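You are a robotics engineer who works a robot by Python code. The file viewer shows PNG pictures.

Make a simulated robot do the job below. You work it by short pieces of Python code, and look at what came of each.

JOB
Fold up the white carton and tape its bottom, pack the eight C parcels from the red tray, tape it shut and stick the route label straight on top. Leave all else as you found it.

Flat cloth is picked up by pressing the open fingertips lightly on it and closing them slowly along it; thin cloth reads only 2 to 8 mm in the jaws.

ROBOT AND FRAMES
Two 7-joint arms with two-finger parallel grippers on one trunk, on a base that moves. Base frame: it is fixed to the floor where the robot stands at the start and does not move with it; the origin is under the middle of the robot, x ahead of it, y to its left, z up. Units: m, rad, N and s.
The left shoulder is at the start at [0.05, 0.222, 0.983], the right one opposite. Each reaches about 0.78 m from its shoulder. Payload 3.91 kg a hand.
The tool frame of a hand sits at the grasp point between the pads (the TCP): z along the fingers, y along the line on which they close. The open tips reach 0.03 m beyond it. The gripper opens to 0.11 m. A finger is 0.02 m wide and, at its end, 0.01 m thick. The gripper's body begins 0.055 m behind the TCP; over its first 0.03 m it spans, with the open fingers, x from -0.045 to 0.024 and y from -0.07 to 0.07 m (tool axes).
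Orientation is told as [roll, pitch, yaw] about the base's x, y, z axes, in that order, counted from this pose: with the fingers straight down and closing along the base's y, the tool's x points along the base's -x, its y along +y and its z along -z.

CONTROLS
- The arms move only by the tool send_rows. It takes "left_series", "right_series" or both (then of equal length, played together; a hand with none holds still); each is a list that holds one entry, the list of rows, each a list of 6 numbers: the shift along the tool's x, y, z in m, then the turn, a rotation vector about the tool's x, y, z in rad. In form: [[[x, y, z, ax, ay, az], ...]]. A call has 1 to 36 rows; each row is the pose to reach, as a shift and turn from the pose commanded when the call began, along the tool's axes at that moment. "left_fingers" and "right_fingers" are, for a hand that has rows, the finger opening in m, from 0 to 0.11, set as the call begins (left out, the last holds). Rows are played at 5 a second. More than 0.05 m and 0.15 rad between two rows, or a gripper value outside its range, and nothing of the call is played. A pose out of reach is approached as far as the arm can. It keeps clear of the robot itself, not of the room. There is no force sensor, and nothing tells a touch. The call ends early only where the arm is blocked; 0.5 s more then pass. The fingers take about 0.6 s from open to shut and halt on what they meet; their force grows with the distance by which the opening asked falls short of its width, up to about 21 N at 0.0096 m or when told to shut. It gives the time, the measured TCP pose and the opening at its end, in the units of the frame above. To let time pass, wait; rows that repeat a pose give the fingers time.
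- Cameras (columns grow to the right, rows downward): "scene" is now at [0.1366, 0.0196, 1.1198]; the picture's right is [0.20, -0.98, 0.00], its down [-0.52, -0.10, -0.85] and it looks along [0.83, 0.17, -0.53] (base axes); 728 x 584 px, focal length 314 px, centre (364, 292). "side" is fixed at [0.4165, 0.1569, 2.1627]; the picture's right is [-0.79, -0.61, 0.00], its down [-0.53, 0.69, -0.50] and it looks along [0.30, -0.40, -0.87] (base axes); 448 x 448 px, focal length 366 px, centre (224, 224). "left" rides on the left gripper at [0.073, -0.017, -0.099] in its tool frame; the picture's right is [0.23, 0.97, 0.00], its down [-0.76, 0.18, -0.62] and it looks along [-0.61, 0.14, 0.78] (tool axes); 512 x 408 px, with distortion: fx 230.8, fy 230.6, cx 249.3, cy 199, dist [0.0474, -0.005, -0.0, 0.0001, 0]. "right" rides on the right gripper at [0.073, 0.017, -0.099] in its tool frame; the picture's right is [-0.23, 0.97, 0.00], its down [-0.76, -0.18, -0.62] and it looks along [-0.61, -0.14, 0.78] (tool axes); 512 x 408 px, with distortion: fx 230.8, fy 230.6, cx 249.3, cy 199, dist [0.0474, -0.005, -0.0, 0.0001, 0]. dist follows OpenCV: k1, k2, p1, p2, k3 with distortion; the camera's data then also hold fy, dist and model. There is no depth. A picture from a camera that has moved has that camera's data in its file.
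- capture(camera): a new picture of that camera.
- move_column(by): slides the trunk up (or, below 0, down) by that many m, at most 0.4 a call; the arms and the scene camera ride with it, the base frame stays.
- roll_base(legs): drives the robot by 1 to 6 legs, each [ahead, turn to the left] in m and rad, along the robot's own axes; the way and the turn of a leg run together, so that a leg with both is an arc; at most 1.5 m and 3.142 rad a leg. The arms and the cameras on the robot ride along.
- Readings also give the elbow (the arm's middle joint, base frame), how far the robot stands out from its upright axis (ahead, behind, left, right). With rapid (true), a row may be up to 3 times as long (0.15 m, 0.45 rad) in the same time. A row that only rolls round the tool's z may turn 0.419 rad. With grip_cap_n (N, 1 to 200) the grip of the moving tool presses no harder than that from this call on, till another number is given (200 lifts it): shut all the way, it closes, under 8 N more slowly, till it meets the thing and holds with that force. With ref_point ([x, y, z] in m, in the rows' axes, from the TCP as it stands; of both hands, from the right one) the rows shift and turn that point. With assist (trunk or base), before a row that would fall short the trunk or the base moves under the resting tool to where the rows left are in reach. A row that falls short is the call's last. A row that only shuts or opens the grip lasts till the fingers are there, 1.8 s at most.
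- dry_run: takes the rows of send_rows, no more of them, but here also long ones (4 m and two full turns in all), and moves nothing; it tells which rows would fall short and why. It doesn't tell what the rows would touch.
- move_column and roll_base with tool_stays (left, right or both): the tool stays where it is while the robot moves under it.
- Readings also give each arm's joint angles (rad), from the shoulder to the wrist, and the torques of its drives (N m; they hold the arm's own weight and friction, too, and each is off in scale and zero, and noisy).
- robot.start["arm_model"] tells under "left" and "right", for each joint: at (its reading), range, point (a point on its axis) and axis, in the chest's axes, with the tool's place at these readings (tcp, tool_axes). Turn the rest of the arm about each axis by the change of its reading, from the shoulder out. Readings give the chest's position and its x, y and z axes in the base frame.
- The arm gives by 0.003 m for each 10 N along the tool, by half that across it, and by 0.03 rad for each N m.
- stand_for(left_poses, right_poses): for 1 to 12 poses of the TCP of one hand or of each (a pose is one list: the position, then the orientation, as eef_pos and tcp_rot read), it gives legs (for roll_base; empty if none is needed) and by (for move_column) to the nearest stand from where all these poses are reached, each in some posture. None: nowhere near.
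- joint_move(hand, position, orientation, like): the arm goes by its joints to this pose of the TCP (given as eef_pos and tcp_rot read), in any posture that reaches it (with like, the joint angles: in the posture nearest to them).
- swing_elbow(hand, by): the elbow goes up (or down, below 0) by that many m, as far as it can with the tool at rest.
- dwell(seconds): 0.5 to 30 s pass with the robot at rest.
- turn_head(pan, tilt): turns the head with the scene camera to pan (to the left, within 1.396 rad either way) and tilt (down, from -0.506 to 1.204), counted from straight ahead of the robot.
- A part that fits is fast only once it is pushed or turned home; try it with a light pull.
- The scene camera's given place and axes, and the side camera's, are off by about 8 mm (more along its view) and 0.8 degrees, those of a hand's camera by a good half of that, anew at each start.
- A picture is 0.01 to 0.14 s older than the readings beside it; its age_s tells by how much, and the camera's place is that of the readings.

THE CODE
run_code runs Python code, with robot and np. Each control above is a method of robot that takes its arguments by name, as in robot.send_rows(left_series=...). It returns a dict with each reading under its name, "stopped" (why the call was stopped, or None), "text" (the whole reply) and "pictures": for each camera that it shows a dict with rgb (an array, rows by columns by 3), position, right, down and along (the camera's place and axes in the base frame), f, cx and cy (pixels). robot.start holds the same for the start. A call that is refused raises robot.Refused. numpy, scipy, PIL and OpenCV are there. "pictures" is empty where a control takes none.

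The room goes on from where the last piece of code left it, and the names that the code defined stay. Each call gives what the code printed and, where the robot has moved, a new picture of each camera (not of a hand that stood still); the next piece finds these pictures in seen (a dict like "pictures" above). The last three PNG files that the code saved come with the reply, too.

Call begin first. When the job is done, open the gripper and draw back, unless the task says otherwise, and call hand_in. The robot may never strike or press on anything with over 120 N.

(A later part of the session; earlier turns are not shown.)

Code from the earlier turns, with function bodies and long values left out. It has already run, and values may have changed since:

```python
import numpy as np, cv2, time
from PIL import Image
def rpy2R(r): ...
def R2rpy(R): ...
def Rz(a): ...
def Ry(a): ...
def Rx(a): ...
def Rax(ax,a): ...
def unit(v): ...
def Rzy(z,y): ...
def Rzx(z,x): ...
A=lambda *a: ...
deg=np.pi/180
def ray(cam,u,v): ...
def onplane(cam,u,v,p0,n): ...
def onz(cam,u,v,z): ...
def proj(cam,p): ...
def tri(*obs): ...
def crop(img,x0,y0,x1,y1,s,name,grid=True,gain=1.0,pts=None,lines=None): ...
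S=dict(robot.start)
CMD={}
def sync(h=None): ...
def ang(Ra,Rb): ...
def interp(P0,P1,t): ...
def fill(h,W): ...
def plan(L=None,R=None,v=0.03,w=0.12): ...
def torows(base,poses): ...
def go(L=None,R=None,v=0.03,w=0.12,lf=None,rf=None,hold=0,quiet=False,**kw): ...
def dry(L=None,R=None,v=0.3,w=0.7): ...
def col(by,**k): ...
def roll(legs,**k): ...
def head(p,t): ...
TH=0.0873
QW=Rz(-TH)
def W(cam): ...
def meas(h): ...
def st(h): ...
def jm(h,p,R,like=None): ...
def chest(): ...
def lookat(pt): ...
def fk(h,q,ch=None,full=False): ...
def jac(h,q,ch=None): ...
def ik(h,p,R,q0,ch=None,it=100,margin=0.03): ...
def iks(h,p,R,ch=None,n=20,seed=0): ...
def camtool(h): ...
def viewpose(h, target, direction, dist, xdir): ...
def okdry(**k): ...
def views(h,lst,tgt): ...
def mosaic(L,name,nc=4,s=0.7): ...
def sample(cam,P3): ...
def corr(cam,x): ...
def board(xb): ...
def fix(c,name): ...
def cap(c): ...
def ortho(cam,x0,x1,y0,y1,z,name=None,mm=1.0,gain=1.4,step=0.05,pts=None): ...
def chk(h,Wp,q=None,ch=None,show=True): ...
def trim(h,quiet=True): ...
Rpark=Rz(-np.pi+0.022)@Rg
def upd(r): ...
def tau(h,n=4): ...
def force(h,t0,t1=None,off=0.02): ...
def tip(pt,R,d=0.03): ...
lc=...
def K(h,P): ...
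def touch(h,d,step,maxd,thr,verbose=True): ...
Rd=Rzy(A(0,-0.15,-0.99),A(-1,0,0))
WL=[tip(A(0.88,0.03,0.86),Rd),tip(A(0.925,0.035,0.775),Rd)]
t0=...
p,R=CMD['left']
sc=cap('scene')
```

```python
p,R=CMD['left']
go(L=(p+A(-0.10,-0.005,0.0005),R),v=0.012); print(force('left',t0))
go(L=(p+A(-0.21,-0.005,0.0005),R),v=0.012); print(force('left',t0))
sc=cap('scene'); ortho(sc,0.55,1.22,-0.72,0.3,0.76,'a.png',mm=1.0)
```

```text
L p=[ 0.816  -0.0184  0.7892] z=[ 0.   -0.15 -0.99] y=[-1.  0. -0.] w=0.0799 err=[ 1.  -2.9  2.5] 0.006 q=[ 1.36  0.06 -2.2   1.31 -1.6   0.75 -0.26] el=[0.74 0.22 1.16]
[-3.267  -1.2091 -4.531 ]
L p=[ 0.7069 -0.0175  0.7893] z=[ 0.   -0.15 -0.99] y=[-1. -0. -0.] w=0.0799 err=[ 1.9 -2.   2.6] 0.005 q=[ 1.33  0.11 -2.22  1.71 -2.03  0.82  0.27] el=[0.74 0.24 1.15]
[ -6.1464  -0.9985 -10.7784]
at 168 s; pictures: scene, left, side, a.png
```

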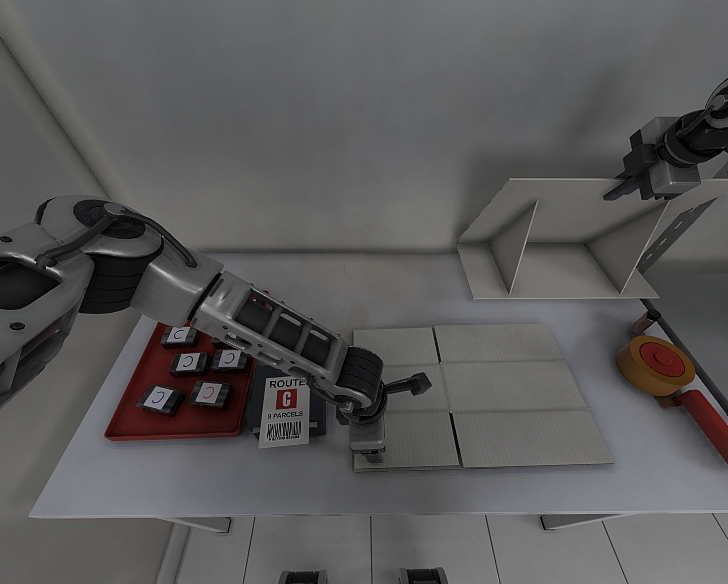

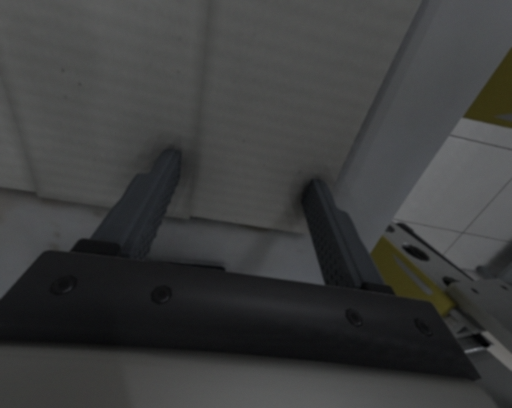

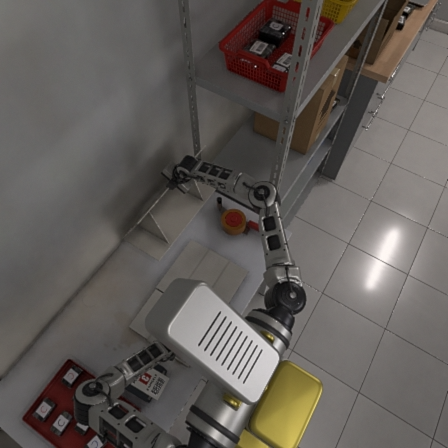

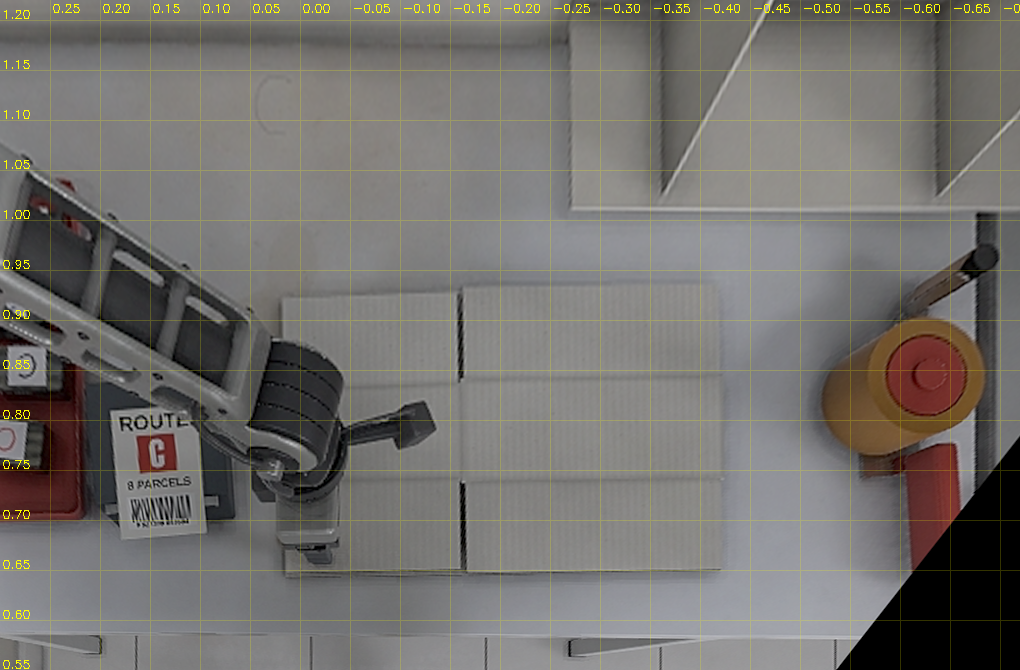

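```python
p,R=CMD['left']; go(L=[(p+A(0,0,0.05),R),(p+A(0.02,0.1,0.22),R)],v=0.02)
if okdry(R=(A(1.028,-0.452,0.99),Rpark)):
    go(R=(A(1.028,-0.452,1.008),Rpark),v=0.01)
    t0,hit=touch('right',A(0,0,-1),0.002,0.018,4.5)
sc=cap('scene'); crop(sc,430,150,728,380,4,'a.png',gain=1.4)
```

```text
L p=[0.723  0.0829 1.0067] z=[-0.   -0.15 -0.99] y=[-1.  0.  0.] w=0.0799 err=[-2.  -1.6  0. ] 0.003 q=[ 1.9   0.6  -2.05  2.24 -1.52  1.03 -0.01] el=[0.7  0.37 1.31]
R p=[ 1.0285 -0.4529  1.008 ] z=[ 0.5  -0.   -0.87] y=[-0.87  0.   -0.5 ] w=0.0030 err=[ 0.5 -0.9 -0. ] 0.005 q=[ 1.71  0.9  -2.07  1.   -1.31  0.78  1.63] el=[ 0.65 -0.45  1.25]
0.0040 [ 1.028  -0.454   1.0043] [ 0.  -2.   0.3] [ 0.6 -0.1 -0.5]
0.0060 [ 1.0266 -0.4543  1.0022] [-1.4 -2.3  0.2] [ 0.4  0.  -0.5]
0.0080 [ 1.0287 -0.4535  1.0015] [ 0.7 -1.5  1.5] [ 0.3 -0.2 -0.6]
0.0100 [ 1.0282 -0.4535  0.9989] [ 0.2 -1.5  0.9] [ 0.2 -0.1 -0.1]
0.0120 [ 1.0272 -0.4545  0.9962] [-0.8 -2.5  0.2] [ 0.4 -0.1 -0.2]
0.0140 [ 1.0291 -0.4534  0.9951] [ 1.1 -1.4  1.1] [-1.1  0.4  0.1]
0.0160 [ 1.0274 -0.4537  0.9952] [-0.6 -1.7  3.2] [ 0.4 -0.7 -4.3]
0.0180 [ 1.0274 -0.4537  0.9952] [-0.6 -1.7  5.2] [ 0.8  0.3 -6.4]
at 179 s; pictures: scene, right, left, side, a.png
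```

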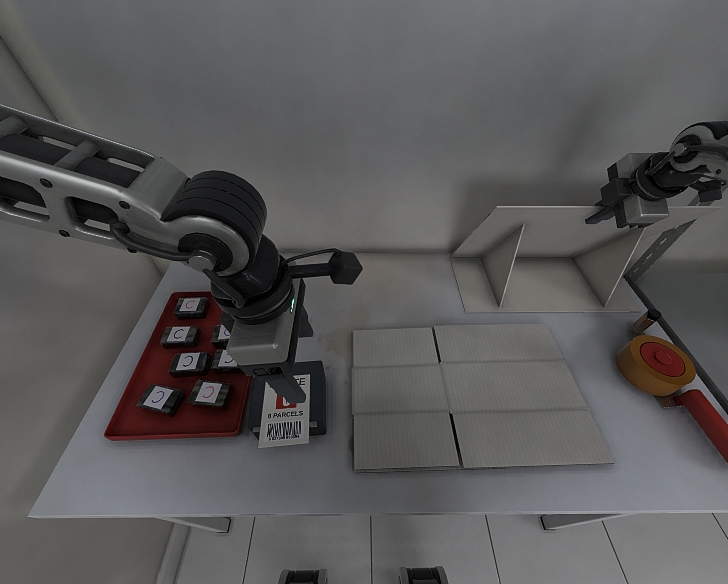

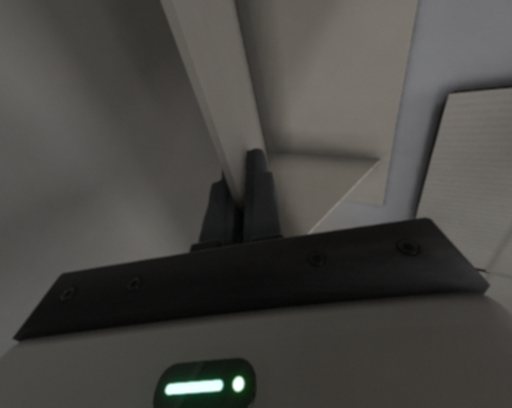

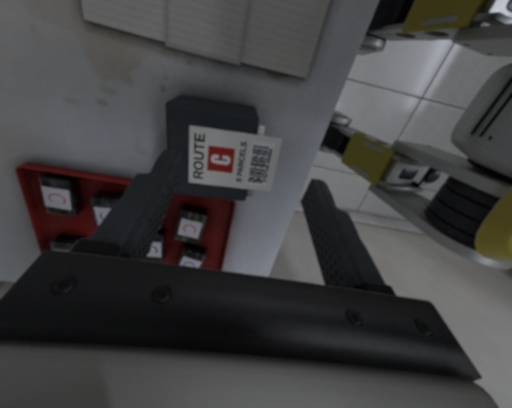

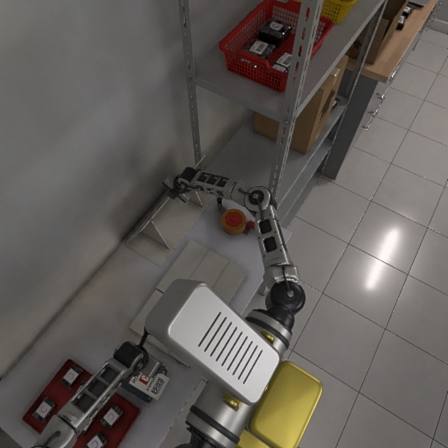

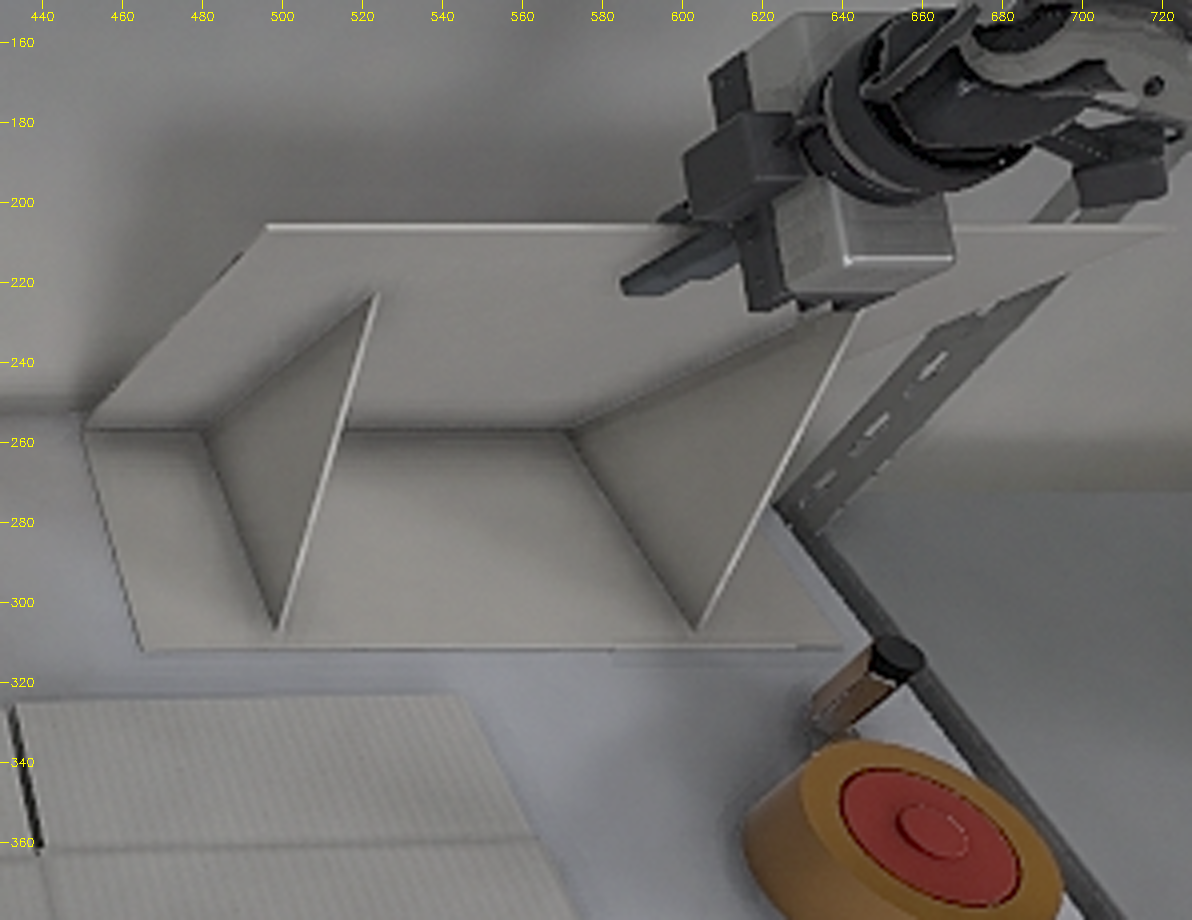

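```python
go(R=(A(1.028,-0.452,0.995),Rpark)); BOARD_PARK=CMD['right']
go(rf=0.04,hold=3)
p,R=CMD['right']; go(R=(p-R[:,2]*0.09,R),v=0.015)
go(R=[(A(0.85,-0.35,1.12),Rz(-np.pi*0.9)@rpy2R([0,0,0])),(A(0.78,-0.25,1.1),rpy2R([0,0,-np.pi*0.7]))],L=(A(0.78,0.12,1.1),rpy2R([0,0,np.pi*0.7])))
def base():
    x,y,h=S['robot x, y, heading']; p=QW@A(x,y,0); return A(p[0],p[1],h-TH)
print(base(),S['stands out'])
roll([[-0.15,0]]); b=base()
roll([[0,0.6-b[2]],[-(b[1]+0.15)/np.sin(0.6),0]]); b=base(); print(b)
roll([[0,-b[2]]]); print(base())
head(0,0.7)
```

```text
R p=[ 1.0273 -0.4538  0.9953] z=[ 0.5  -0.   -0.87] y=[-0.87  0.   -0.5 ] w=0.0030 err=[-0.7 -1.8  0.3] 0.004 q=[ 1.68  0.9  -2.07  1.   -1.32  0.74  1.63] el=[ 0.66 -0.45  1.24]
R p=[ 1.0267 -0.4523  0.9968] z=[ 0.5  -0.01 -0.87] y=[-0.87  0.   -0.5 ] w=0.0397 err=[-1.3 -0.3  1.8] 0.005 q=[ 1.68  0.9  -2.07  1.   -1.32  0.74  1.63] el=[ 0.65 -0.44  1.24]
R p=[ 0.9832 -0.454   1.0744] z=[ 0.5  -0.01 -0.87] y=[-0.87  0.   -0.5 ] w=0.0397 err=[ 0.  -2.   1.4] 0.005 q=[ 1.93  1.09 -2.09  1.31 -1.47  0.92  1.78] el=[ 0.6  -0.48  1.28]
L p=[0.7784 0.1166 1.1009] z=[ 0.    0.01 -1.  ] y=[-0.81 -0.59 -0.  ] w=0.0799 err=[-1.6 -3.4  0.9] 0.006 q=[ 2.12  0.61 -1.98  2.02 -1.2   1.32  0.33] el=[0.67 0.37 1.36]
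R p=[ 0.7818 -0.25    1.1012] z=[-0. -0. -1.] y=[ 0.81 -0.59 -0.  ] w=0.0397 err=[ 1.8 -0.   1.2] 0.007 q=[ 2.09  1.07 -1.96  2.08 -1.33  1.52  0.02] el=[ 0.6  -0.47  1.3 ]
[ 0.4037 -0.0022  0.0067] [0.458, 0.293, 0.445, 0.542]
base [0.2582, 0.02, 0.086] [0.457, 0.293, 0.445, 0.542]
base [0.0505, -0.1393, 0.676] [0.455, 0.293, 0.445, 0.542]
[ 0.0382 -0.1432  0.5887]
base [0.0512, -0.1374, 0.079] [0.457, 0.293, 0.445, 0.542]
[ 0.039  -0.1413 -0.0083]
at 196 s; pictures: scene, right, left, side
```

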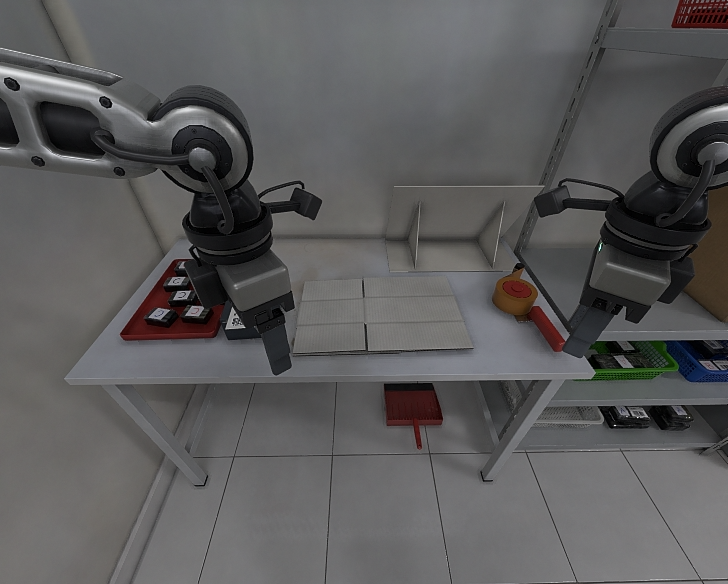

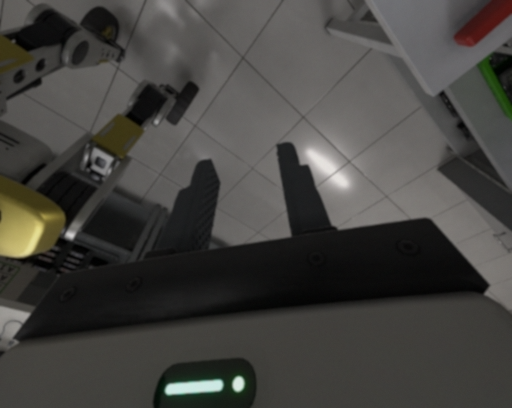

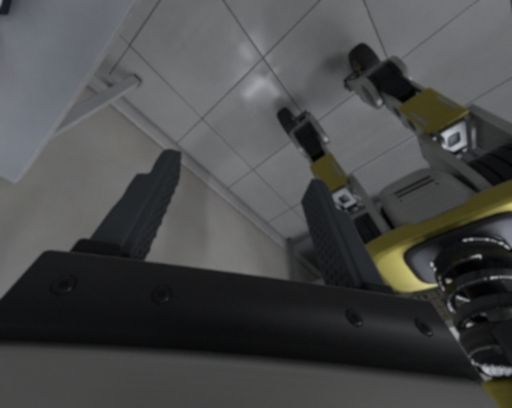

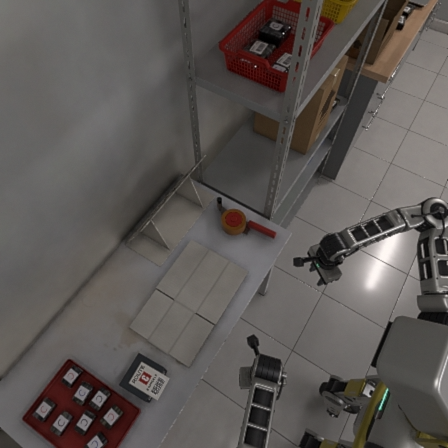

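```python
roll([[0,0.008],[0.21,0]]); col(-0.12); print(base())
Rd=Rzy(A(0,-0.1,-0.99),A(-1,0,0))
WL=[tip(A(0.77,-0.01,0.88),Rd),tip(A(0.785,-0.015,0.772),Rd)]
if okdry(L=WL+[tip(A(0.785,-0.015,0.755),Rd),tip(A(0.64,-0.015,0.755),Rd)]):
    go(L=WL,lf=0.07); trim('left',False)
    t0,hit=touch('left',A(0,0,-1),0.002,0.02,4.5)
```

```text
base [0.2583, -0.1236, 0.084] [0.458, 0.293, 0.445, 0.542]
chest [0.2613, -0.1221, 1.1095] [-0.352, 0.13]
[ 0.2477 -0.1464 -0.0053]
L p=[ 0.7846 -0.0134  0.8029] z=[-0.   -0.09 -1.  ] y=[-1.  0.  0.] w=0.0699 err=[-0.4 -1.4  1.1] 0.007 q=[ 1.56  0.42 -1.99  1.22 -1.35  1.11 -0.82] el=[0.58 0.18 1.1 ]
L p=[ 0.7837 -0.0125  0.8   ] z=[ 0.   -0.1  -0.99] y=[-1.  0. -0.] w=0.0699 err=[-1.3 -0.5 -1.8] 0.003 q=[ 1.56  0.42 -1.99  1.22 -1.35  1.1  -0.83] el=[0.58 0.18 1.1 ]
0.0040 [ 0.7853 -0.0116  0.7969] [ 0.3  0.4 -0.9] [ 0.3  0.1 -0.1]
0.0060 [ 0.7844 -0.0125  0.7937] [-0.6 -0.6 -2.1] [ 0.6 -0.  -0.8]
0.0080 [ 0.7842 -0.0122  0.7917] [-0.8 -0.2 -2.1] [ 0.4 -0.1 -1. ]
0.0100 [ 0.7854 -0.0115  0.7906] [ 0.4  0.5 -1.2] [ 0.2 -0.  -0.6]
0.0120 [ 0.7855 -0.0111  0.7885] [ 0.5  0.9 -1.3] [ 1.2 -0.4 -3.4]
0.0140 [ 0.7855 -0.0111  0.7884] [0.5 0.9 0.6] [ 1.7 -0.7 -6. ]
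at 208 s; pictures: scene, right, left, side
```

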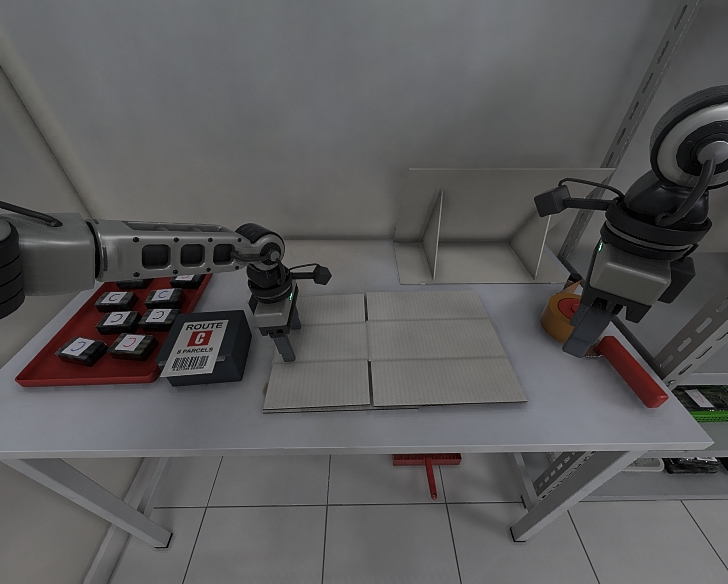

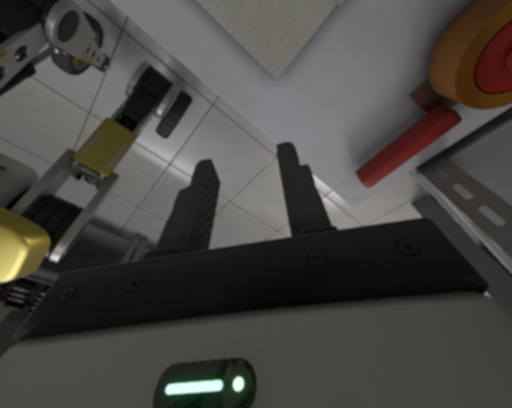

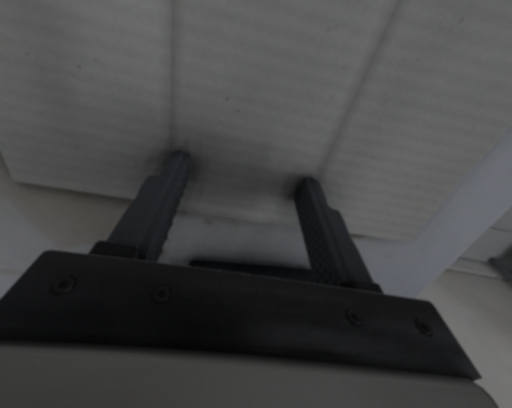

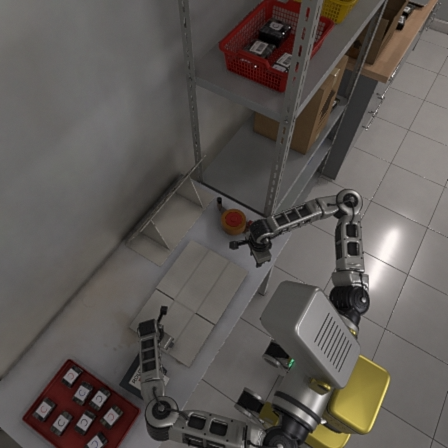

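```python
p,R=CMD['left']
go(L=(p+A(-0.135,0,0),R),v=0.012); print(force('left',t0))
p,R=CMD['left']; go(L=[(p+A(0,0,0.04),R),(p+A(0,0.03,0.17),R)],v=0.02)
sc=cap('scene'); ortho(sc,0.45,1.0,-0.55,0.2,0.76,'a.png',mm=0.7)
roll([[-0.25,0]]); print(base())
sc2=cap('scene'); crop(sc2,270,280,510,380,6,'b.png',gain=1.4)
```

```text
L p=[ 0.6517 -0.0124  0.7883] z=[ 0.01 -0.1  -0.99] y=[-1.   -0.   -0.01] w=0.0698 err=[ 1.7 -0.4  0.5] 0.008 q=[ 1.65  0.63 -2.14  1.87 -1.63  0.95 -0.35] el=[0.55 0.24 1.12]
[-2.7728 -1.6489 -9.9061]
L p=[0.6478 0.0203 0.9555] z=[ 0.   -0.1  -0.99] y=[-1.  0. -0.] w=0.0700 err=[-2.2  2.3 -2.3] 0.005 q=[ 2.    0.83 -1.97  2.   -1.29  1.3  -0.49] el=[0.5  0.28 1.19]
base [0.0088, -0.1415, 0.081] [0.455, 0.293, 0.498, 0.542]
[-0.0036 -0.1417 -0.0063]
at 214 s; pictures: scene, right, left, side, a.png, b.png
```

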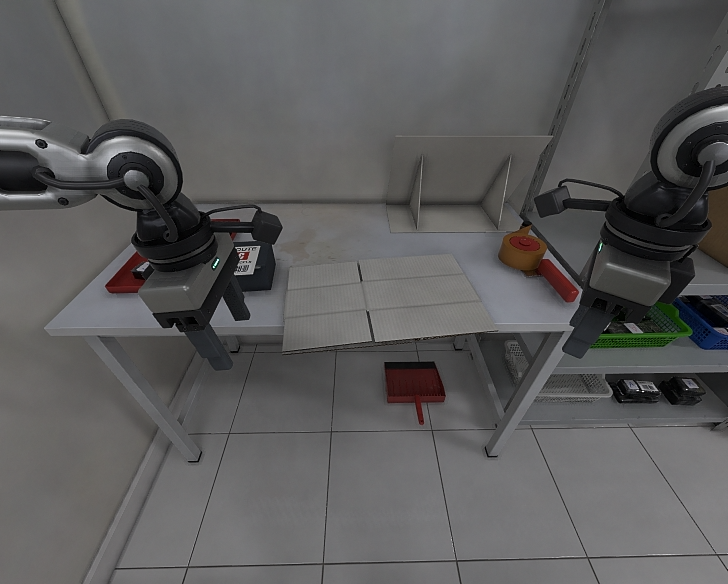

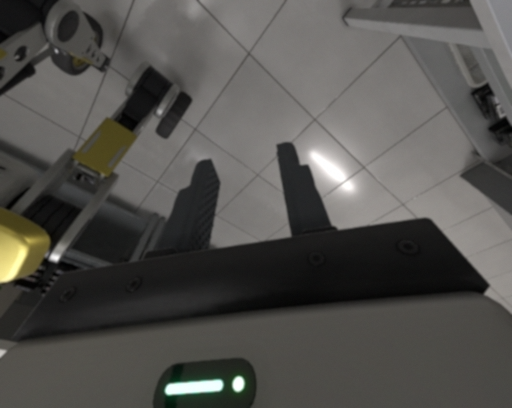

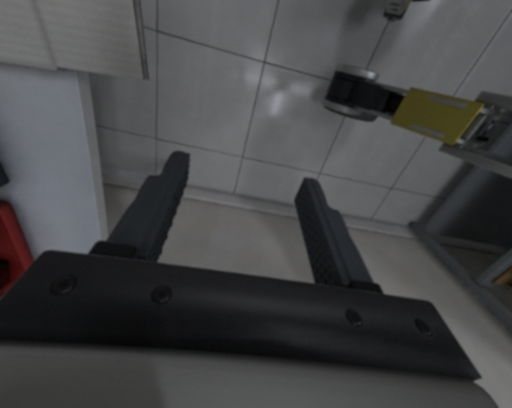

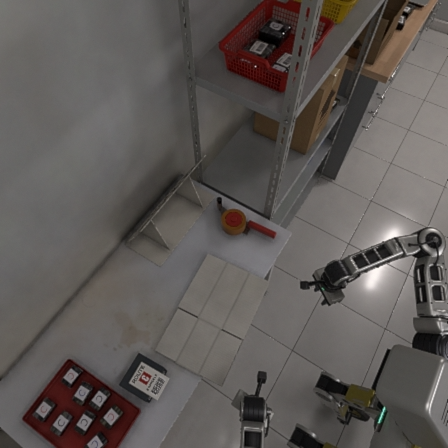

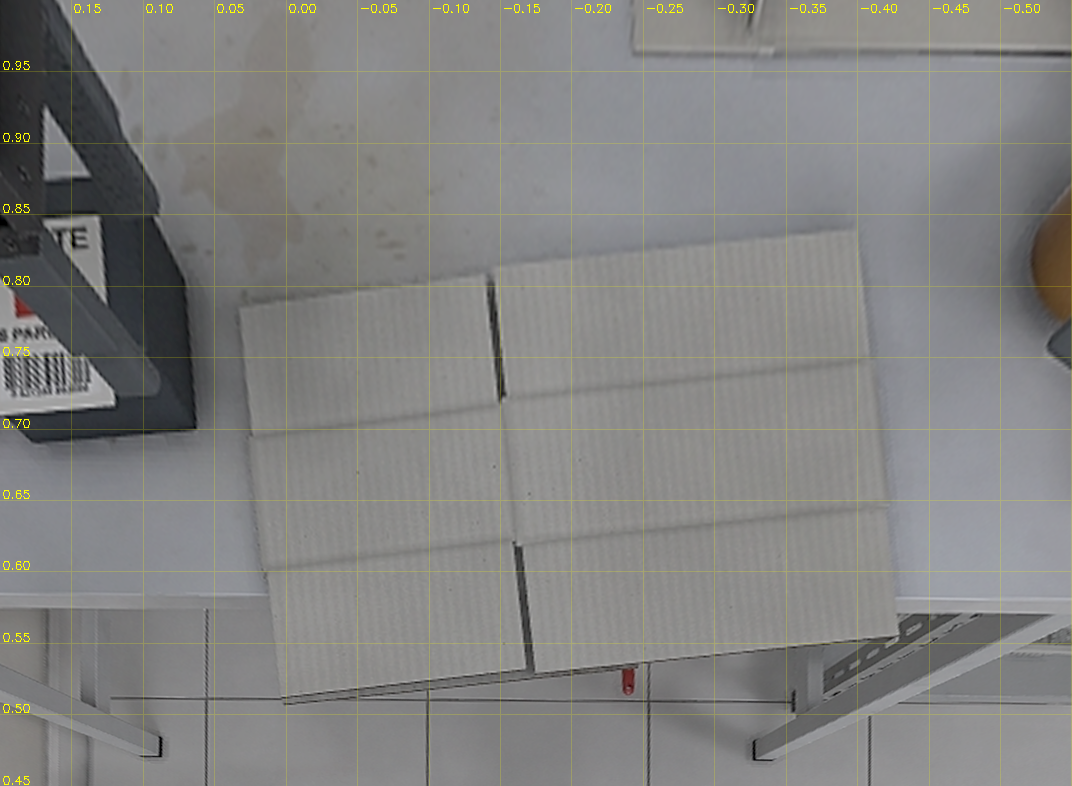

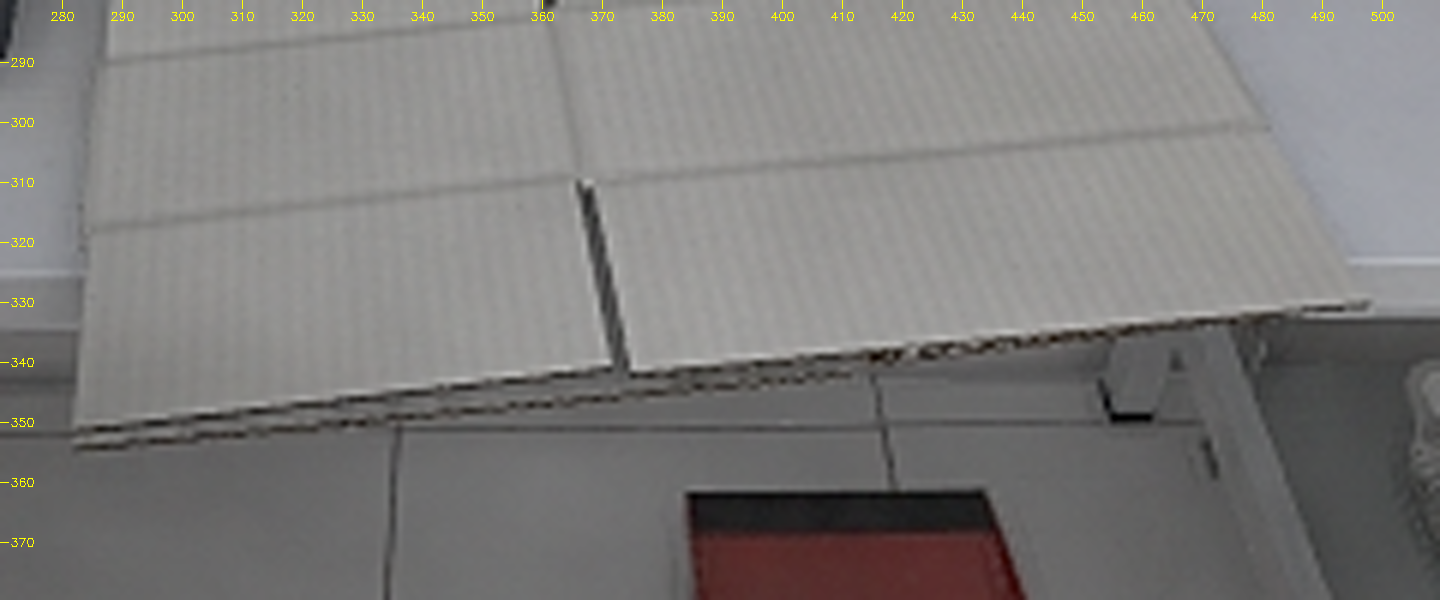

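```python
col(-0.09)
RLh=Rzx(A(1,0,0),A(0,1,0)); RRh=Rzx(A(1,0,0),A(0,-1,0))
for h,p,R in (('left',A(0.50,-0.08,0.757),RLh),('right',A(0.50,-0.33,0.757),RRh)):
    sol=iks(h,p,R,n=14)
    for q in sorted(sol,key=lambda q:q[4]): print(h,np.round(q,2),np.round(fk(h,q,None,True)[2][3],2))
print(st('left'));print(st('right'))
```

```text
chest [0.0092, -0.1443, 1.0215] [-0.262, 0.22]
left [-0.15 -0.37 -0.21  1.76 -1.31 -0.17 -0.66] [ 0.03 -0.03  0.75]
left [-0.15 -0.37 -0.21  1.76 -1.31 -0.17 -0.66] [ 0.03 -0.03  0.75]
left [-0.15 -0.37 -0.21  1.76 -1.3  -0.17 -0.67] [ 0.03 -0.03  0.75]
left [-0.15 -0.37 -0.21  1.76 -1.3  -0.17 -0.67] [ 0.03 -0.03  0.75]
left [-0.15 -0.37 -0.21  1.76 -1.3  -0.17 -0.67] [ 0.03 -0.03  0.75]
left [-0.15 -0.37 -0.21  1.76 -1.3  -0.17 -0.67] [ 0.03 -0.03  0.75]
left [ 0.18  0.24 -0.81  1.76 -1.15 -0.86 -0.18] [0.12 0.13 0.74]
left [ 0.19  0.24 -0.82  1.76 -1.15 -0.86 -0.18] [0.12 0.13 0.74]
left [ 0.66  0.46 -1.42  1.76 -0.88 -1.3   0.12] [0.22 0.19 0.81]
left [ 1.24  0.34 -2.14  1.76 -0.46 -1.66  0.57] [0.32 0.16 0.92]
left [ 0.2   0.25 -0.84  1.76  2.    0.88  2.97] [0.12 0.14 0.74]
right [-0.14 -0.3   0.1   1.89 -2.47  0.24  0.62] [ 0.03 -0.28  0.74]
right [ 0.05  0.49 -0.58  1.89 -1.04 -0.65 -0.12] [ 0.07 -0.5   0.75]
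right [ 0.08  0.52 -0.63  1.89 -1.04 -0.69 -0.08] [ 0.08 -0.51  0.76]
right [ 0.6   0.8  -1.34  1.88 -0.91 -1.11  0.28] [ 0.17 -0.57  0.84]
right [ 1.34  0.66 -2.29  1.88 -0.6  -1.52  0.71] [ 0.28 -0.54  0.95]
right [-0.13 -0.   -0.13  1.88 -0.59 -0.22 -1.01] [ 0.03 -0.36  0.72]
right [-0.14 -0.04 -0.1   1.88 -0.44 -0.2  -1.19] [ 0.02 -0.35  0.72]
right [-0.14 -0.1  -0.06  1.89 -0.19 -0.18 -1.49] [ 0.02 -0.34  0.73]
right [-0.14 -0.12 -0.04  1.89 -0.07 -0.18 -1.63] [ 0.02 -0.33  0.73]
right [-0.14 -0.17 -0.01  1.88  0.14 -0.18 -1.87] [ 0.02 -0.32  0.73]
right [-0.13 -0.37  0.15  1.88  0.82 -0.28 -2.73] [ 0.03 -0.26  0.74]
right [-0.13 -0.37  0.15  1.88  0.83 -0.28 -2.73] [ 0.03 -0.26  0.74]
right [-0.    0.4  -0.48  1.88  2.1   0.56  2.93] [ 0.06 -0.47  0.74]
L p=[0.3957 0.0201 0.8664] z=[-0.   -0.1  -0.99] y=[-1.    0.01 -0.  ] w=0.0700 err=[0. 0. 0.] 0.000 q=[ 2.    0.83 -1.97  2.   -1.29  1.3  -0.49] el=[0.24 0.28 1.1 ]
R p=[ 0.3671 -0.3983  0.8919] z=[-0.  0. -1.] y=[ 0.8 -0.6 -0. ] w=0.0397 err=[0. 0. 0.] 0.000 q=[ 2.09  1.07 -1.96  2.08 -1.32  1.52  0.01] el=[ 0.18 -0.62  1.09]
at 216 s; pictures: scene, right, left, side
```

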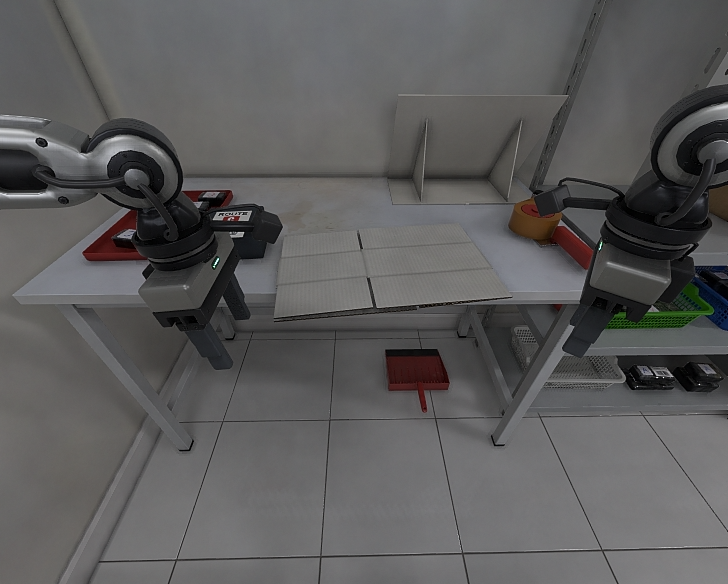

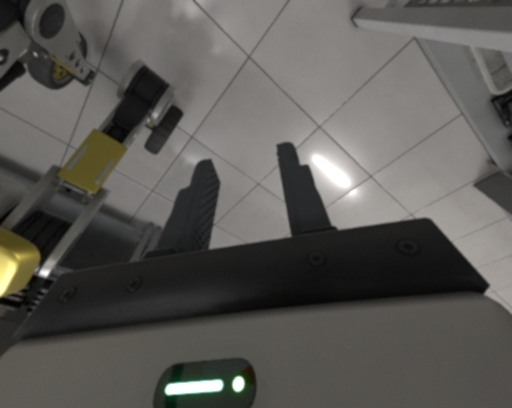

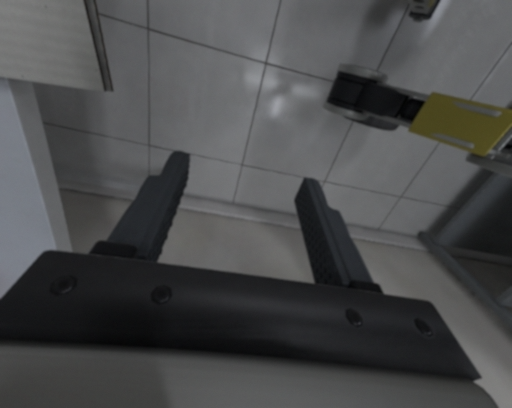

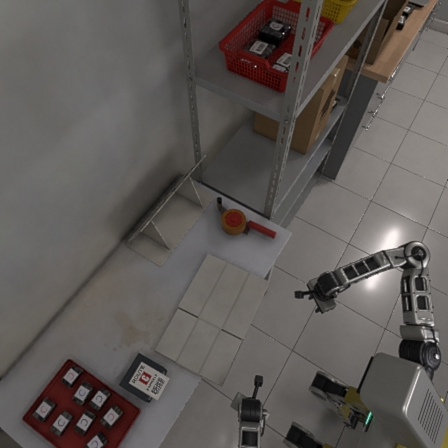

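```python
jm('left',A(0.46,0.02,0.90),RLh,like=[0.7,0.8,-1.2,2.0,-1.0,-1.0,0.1])
jm('right',A(0.46,-0.36,0.90),RRh,like=[0.7,0.8,-1.2,2.0,-1.0,-1.0,0.1])
print(dry(L=(A(0.43,-0.08,0.76),RLh),R=(A(0.43,-0.33,0.76),RRh)))
```

```text
L p=[0.4591 0.0211 0.8983] z=[1. 0. 0.] y=[-0. -0.  1.] w=0.0700 err=[-0.9  1.1 -1.7] 0.004 q=[ 1.11  0.93 -1.61  2.36 -0.5  -1.47  0.09] el=[0.22 0.3  0.94]
R p=[ 0.46   -0.3593  0.8996] z=[1.   0.01 0.  ] y=[ 0.  0. -1.] w=0.0397 err=[ 0.   0.7 -0.4] 0.006 q=[ 1.01  1.12 -1.5   2.37 -0.52 -1.26  0.13] el=[ 0.17 -0.63  0.95]
every row is in reach
at 225 s; pictures: scene, right, left, side
```

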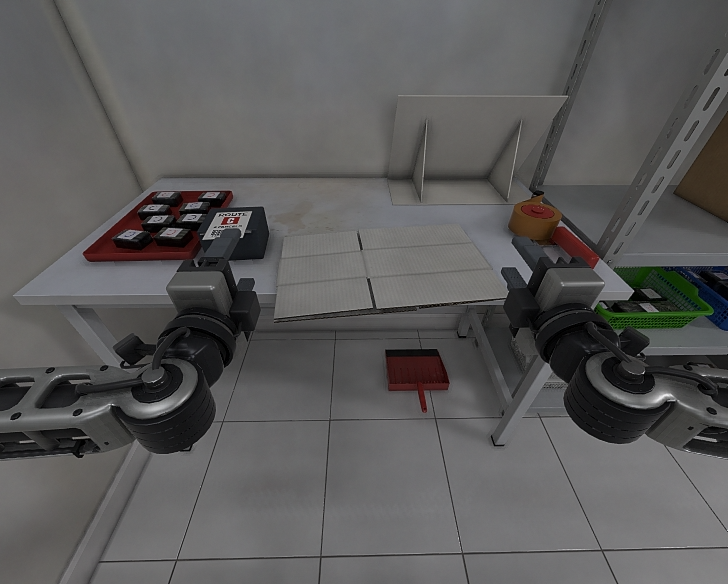

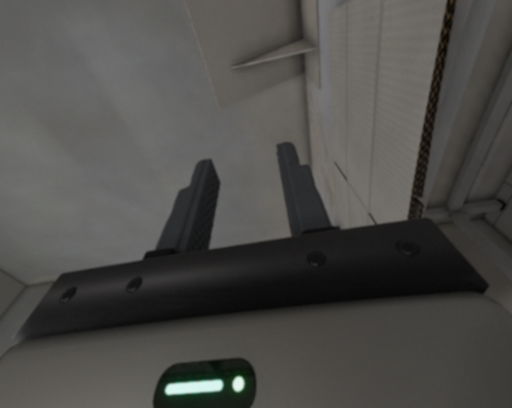

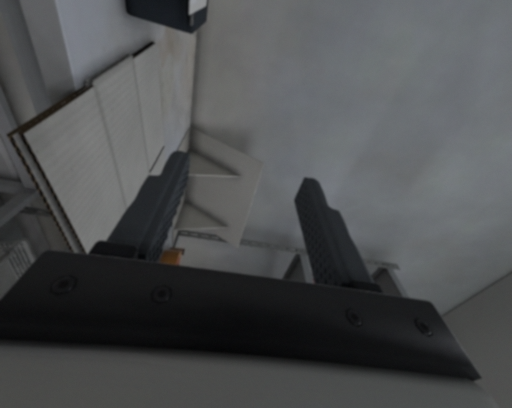

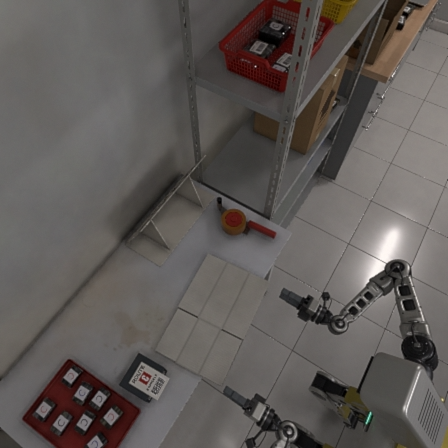

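```python
Y=Rz(6.7*deg)
go(L=[(A(0.455,-0.04,0.85),Y@RLh),(A(0.465,-0.08,0.756),Y@RLh)],R=[(A(0.46,-0.34,0.85),RRh),(A(0.475,-0.34,0.756),RRh)],lf=0.045,rf=0.04,v=0.025)
trim('left'); trim('right'); print(st('left')); print(st('right'))
def up(c,name,box=(0,0,512,290),s=2.6,gain=1.6,pts=None,rot=None):
    im=crop(c,*box,s,None,gain=gain,pts=pts)
    if rot: im=np.ascontiguousarray(np.rot90(im,rot))
    if name: Image.fromarray(im).save(name)
    return im
lc=cap('left'); rc=cap('right')
up(lc,'a.png',box=(80,0,400,290),s=3.5,pts=proj(lc,[A(0.517,-0.075,0.75),A(0.585,-0.075,0.75)]))
up(rc,'b.png',box=(110,0,430,290),s=3.5,pts=proj(rc,[A(0.545,-0.34,0.75),A(0.585,-0.34,0.75)]))
```

```text
L p=[ 0.4658 -0.0797  0.7559] z=[0.99 0.12 0.  ] y=[-0. -0.  1.] w=0.0450 err=[ 0.8  0.3 -0.1] 0.001 q=[ 0.87  0.4  -1.74  1.81 -0.73 -1.69  0.23] el=[0.26 0.18 0.84]
R p=[ 0.4751 -0.3384  0.7559] z=[ 1. -0.  0.] y=[ 0.  0. -1.] w=0.0397 err=[ 0.1  1.6 -0.1] 0.004 q=[ 0.78  0.87 -1.62  1.96 -0.88 -1.27  0.39] el=[ 0.19 -0.58  0.87]
L p=[ 0.464  -0.0803  0.7574] z=[ 0.99  0.12 -0.  ] y=[ 0. -0.  1.] w=0.0450 err=[-1.  -0.3  1.4] 0.004 q=[ 0.87  0.4  -1.74  1.82 -0.73 -1.69  0.23] el=[0.26 0.18 0.83]
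R p=[ 0.4752 -0.3415  0.7547] z=[ 1.    0.   -0.01] y=[-0.01  0.   -1.  ] w=0.0397 err=[ 0.2 -1.5 -1.3] 0.009 q=[ 0.78  0.89 -1.62  1.97 -0.88 -1.25  0.39] el=[ 0.18 -0.59  0.88]
at 230 s; pictures: scene, right, left, side, a.png, b.png
```

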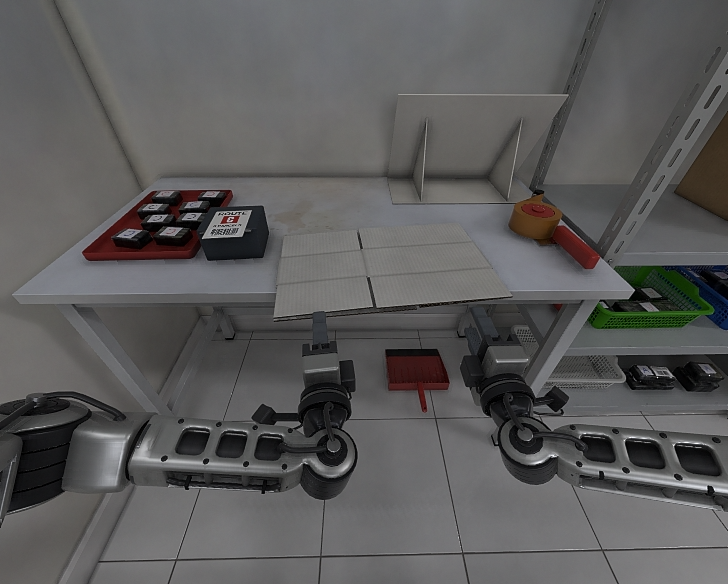

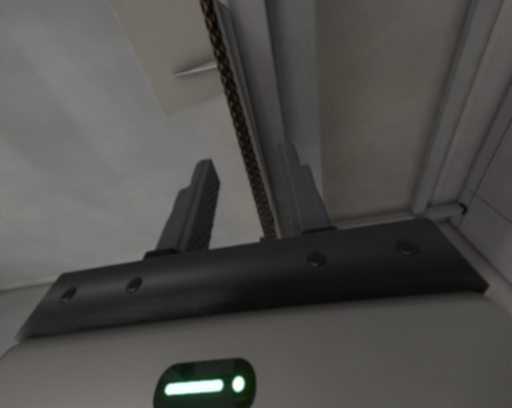

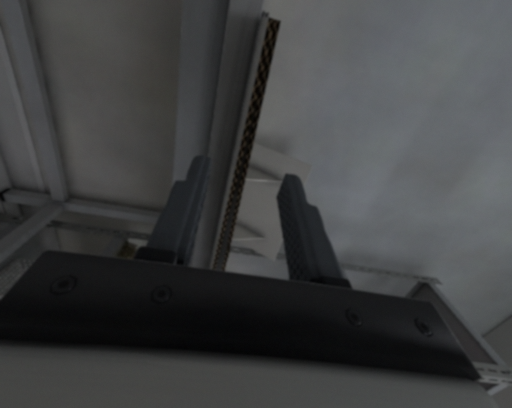

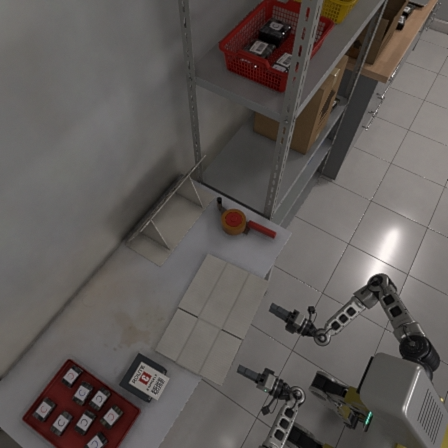

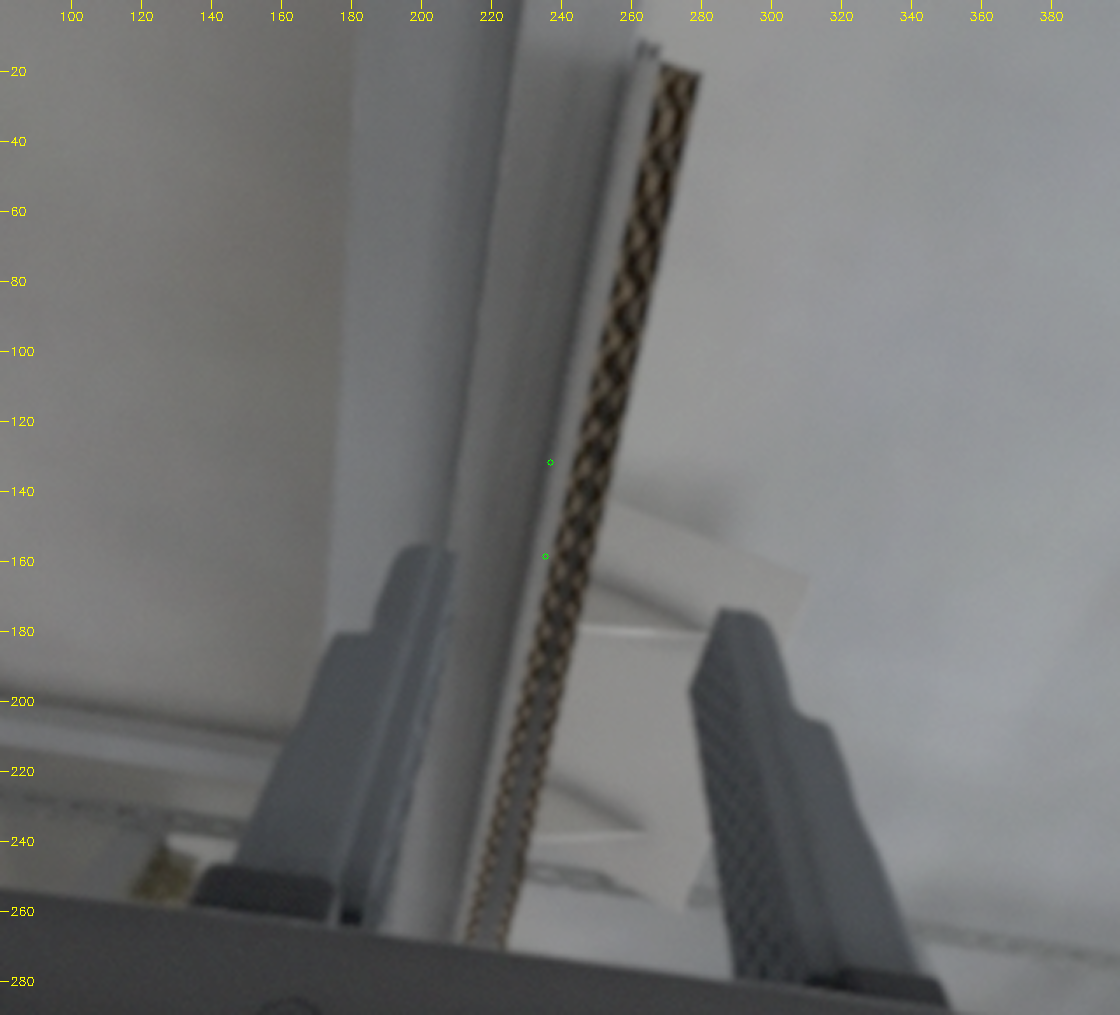

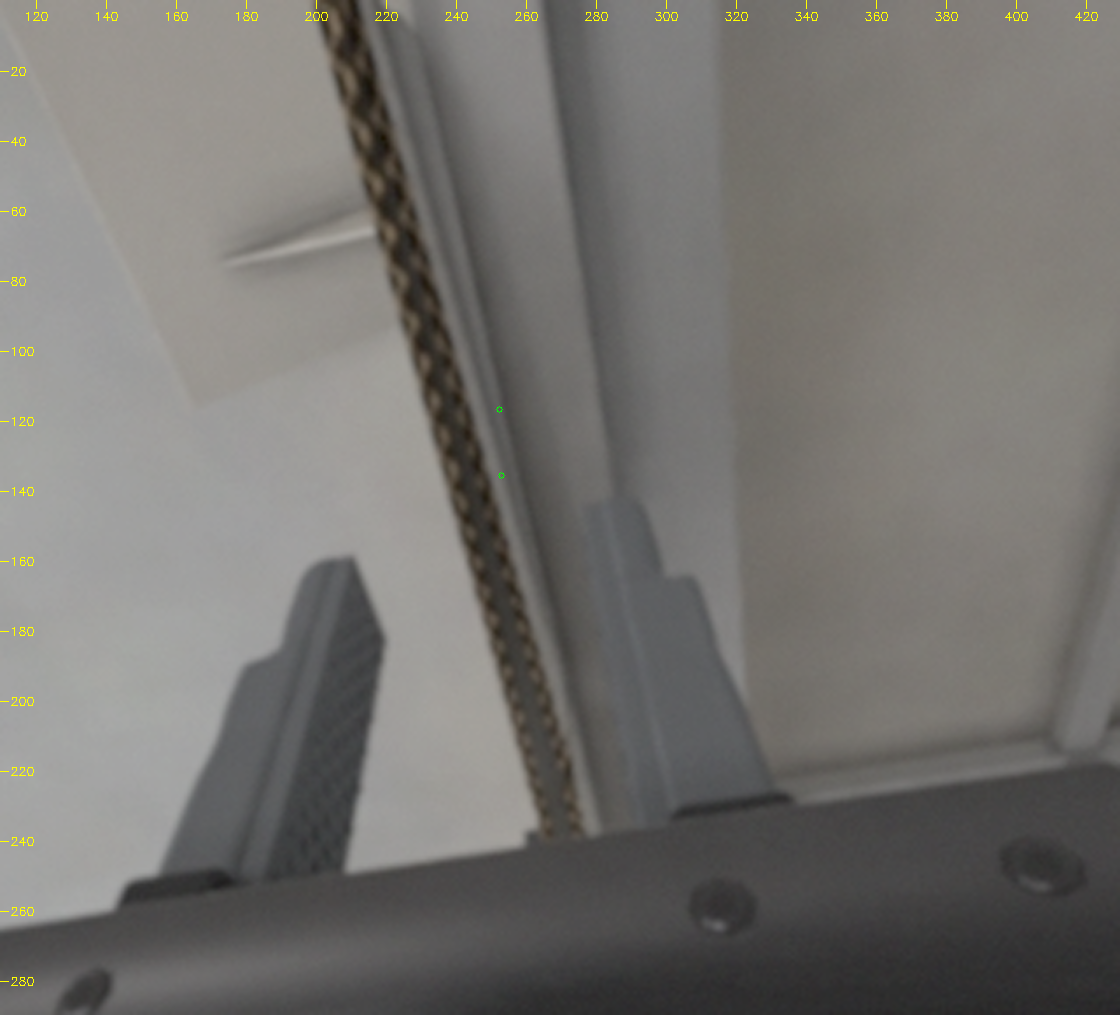

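```python
go(R=(A(0.455,-0.34,0.756),RRh),quiet=True)
pL=A(0.533,-0.072,0.7542)
go(L=(pL,Y@RLh),v=0.012)
go(lf=0.0,hold=3)
go(L=(pL+A(-0.004,0,0),RLh),w=0.02)
sc=cap('scene'); ortho(sc,0.42,0.9,-0.55,0.2,0.757,'a.png',mm=0.6)
rc=cap('right'); up(rc,'b.png',box=(110,0,430,290),s=3.5)
```

```text
L p=[ 0.5317 -0.0719  0.7542] z=[ 0.99  0.12 -0.  ] y=[ 0. -0.  1.] w=0.0450 err=[-1.3  0.1 -0. ] 0.002 q=[ 0.93  0.39 -1.69  1.62 -0.66 -1.5   0.3 ] el=[0.27 0.17 0.85]
L p=[ 0.5327 -0.0718  0.7553] z=[0.99 0.12 0.  ] y=[-0.  0.  1.] w=0.0095 err=[-0.3  0.2  1.1] 0.004 q=[ 0.93  0.39 -1.69  1.62 -0.66 -1.5   0.3 ] el=[0.27 0.17 0.85]
L p=[ 0.5291 -0.0716  0.7536] z=[1.   0.01 0.01] y=[-0.01  0.01  1.  ] w=0.0095 err=[ 0.1  0.4 -0.6] 0.011 q=[ 0.96  0.45 -1.74  1.67 -0.69 -1.41  0.35] el=[0.27 0.19 0.86]
at 235 s; pictures: scene, right, left, side, a.png, b.png
```

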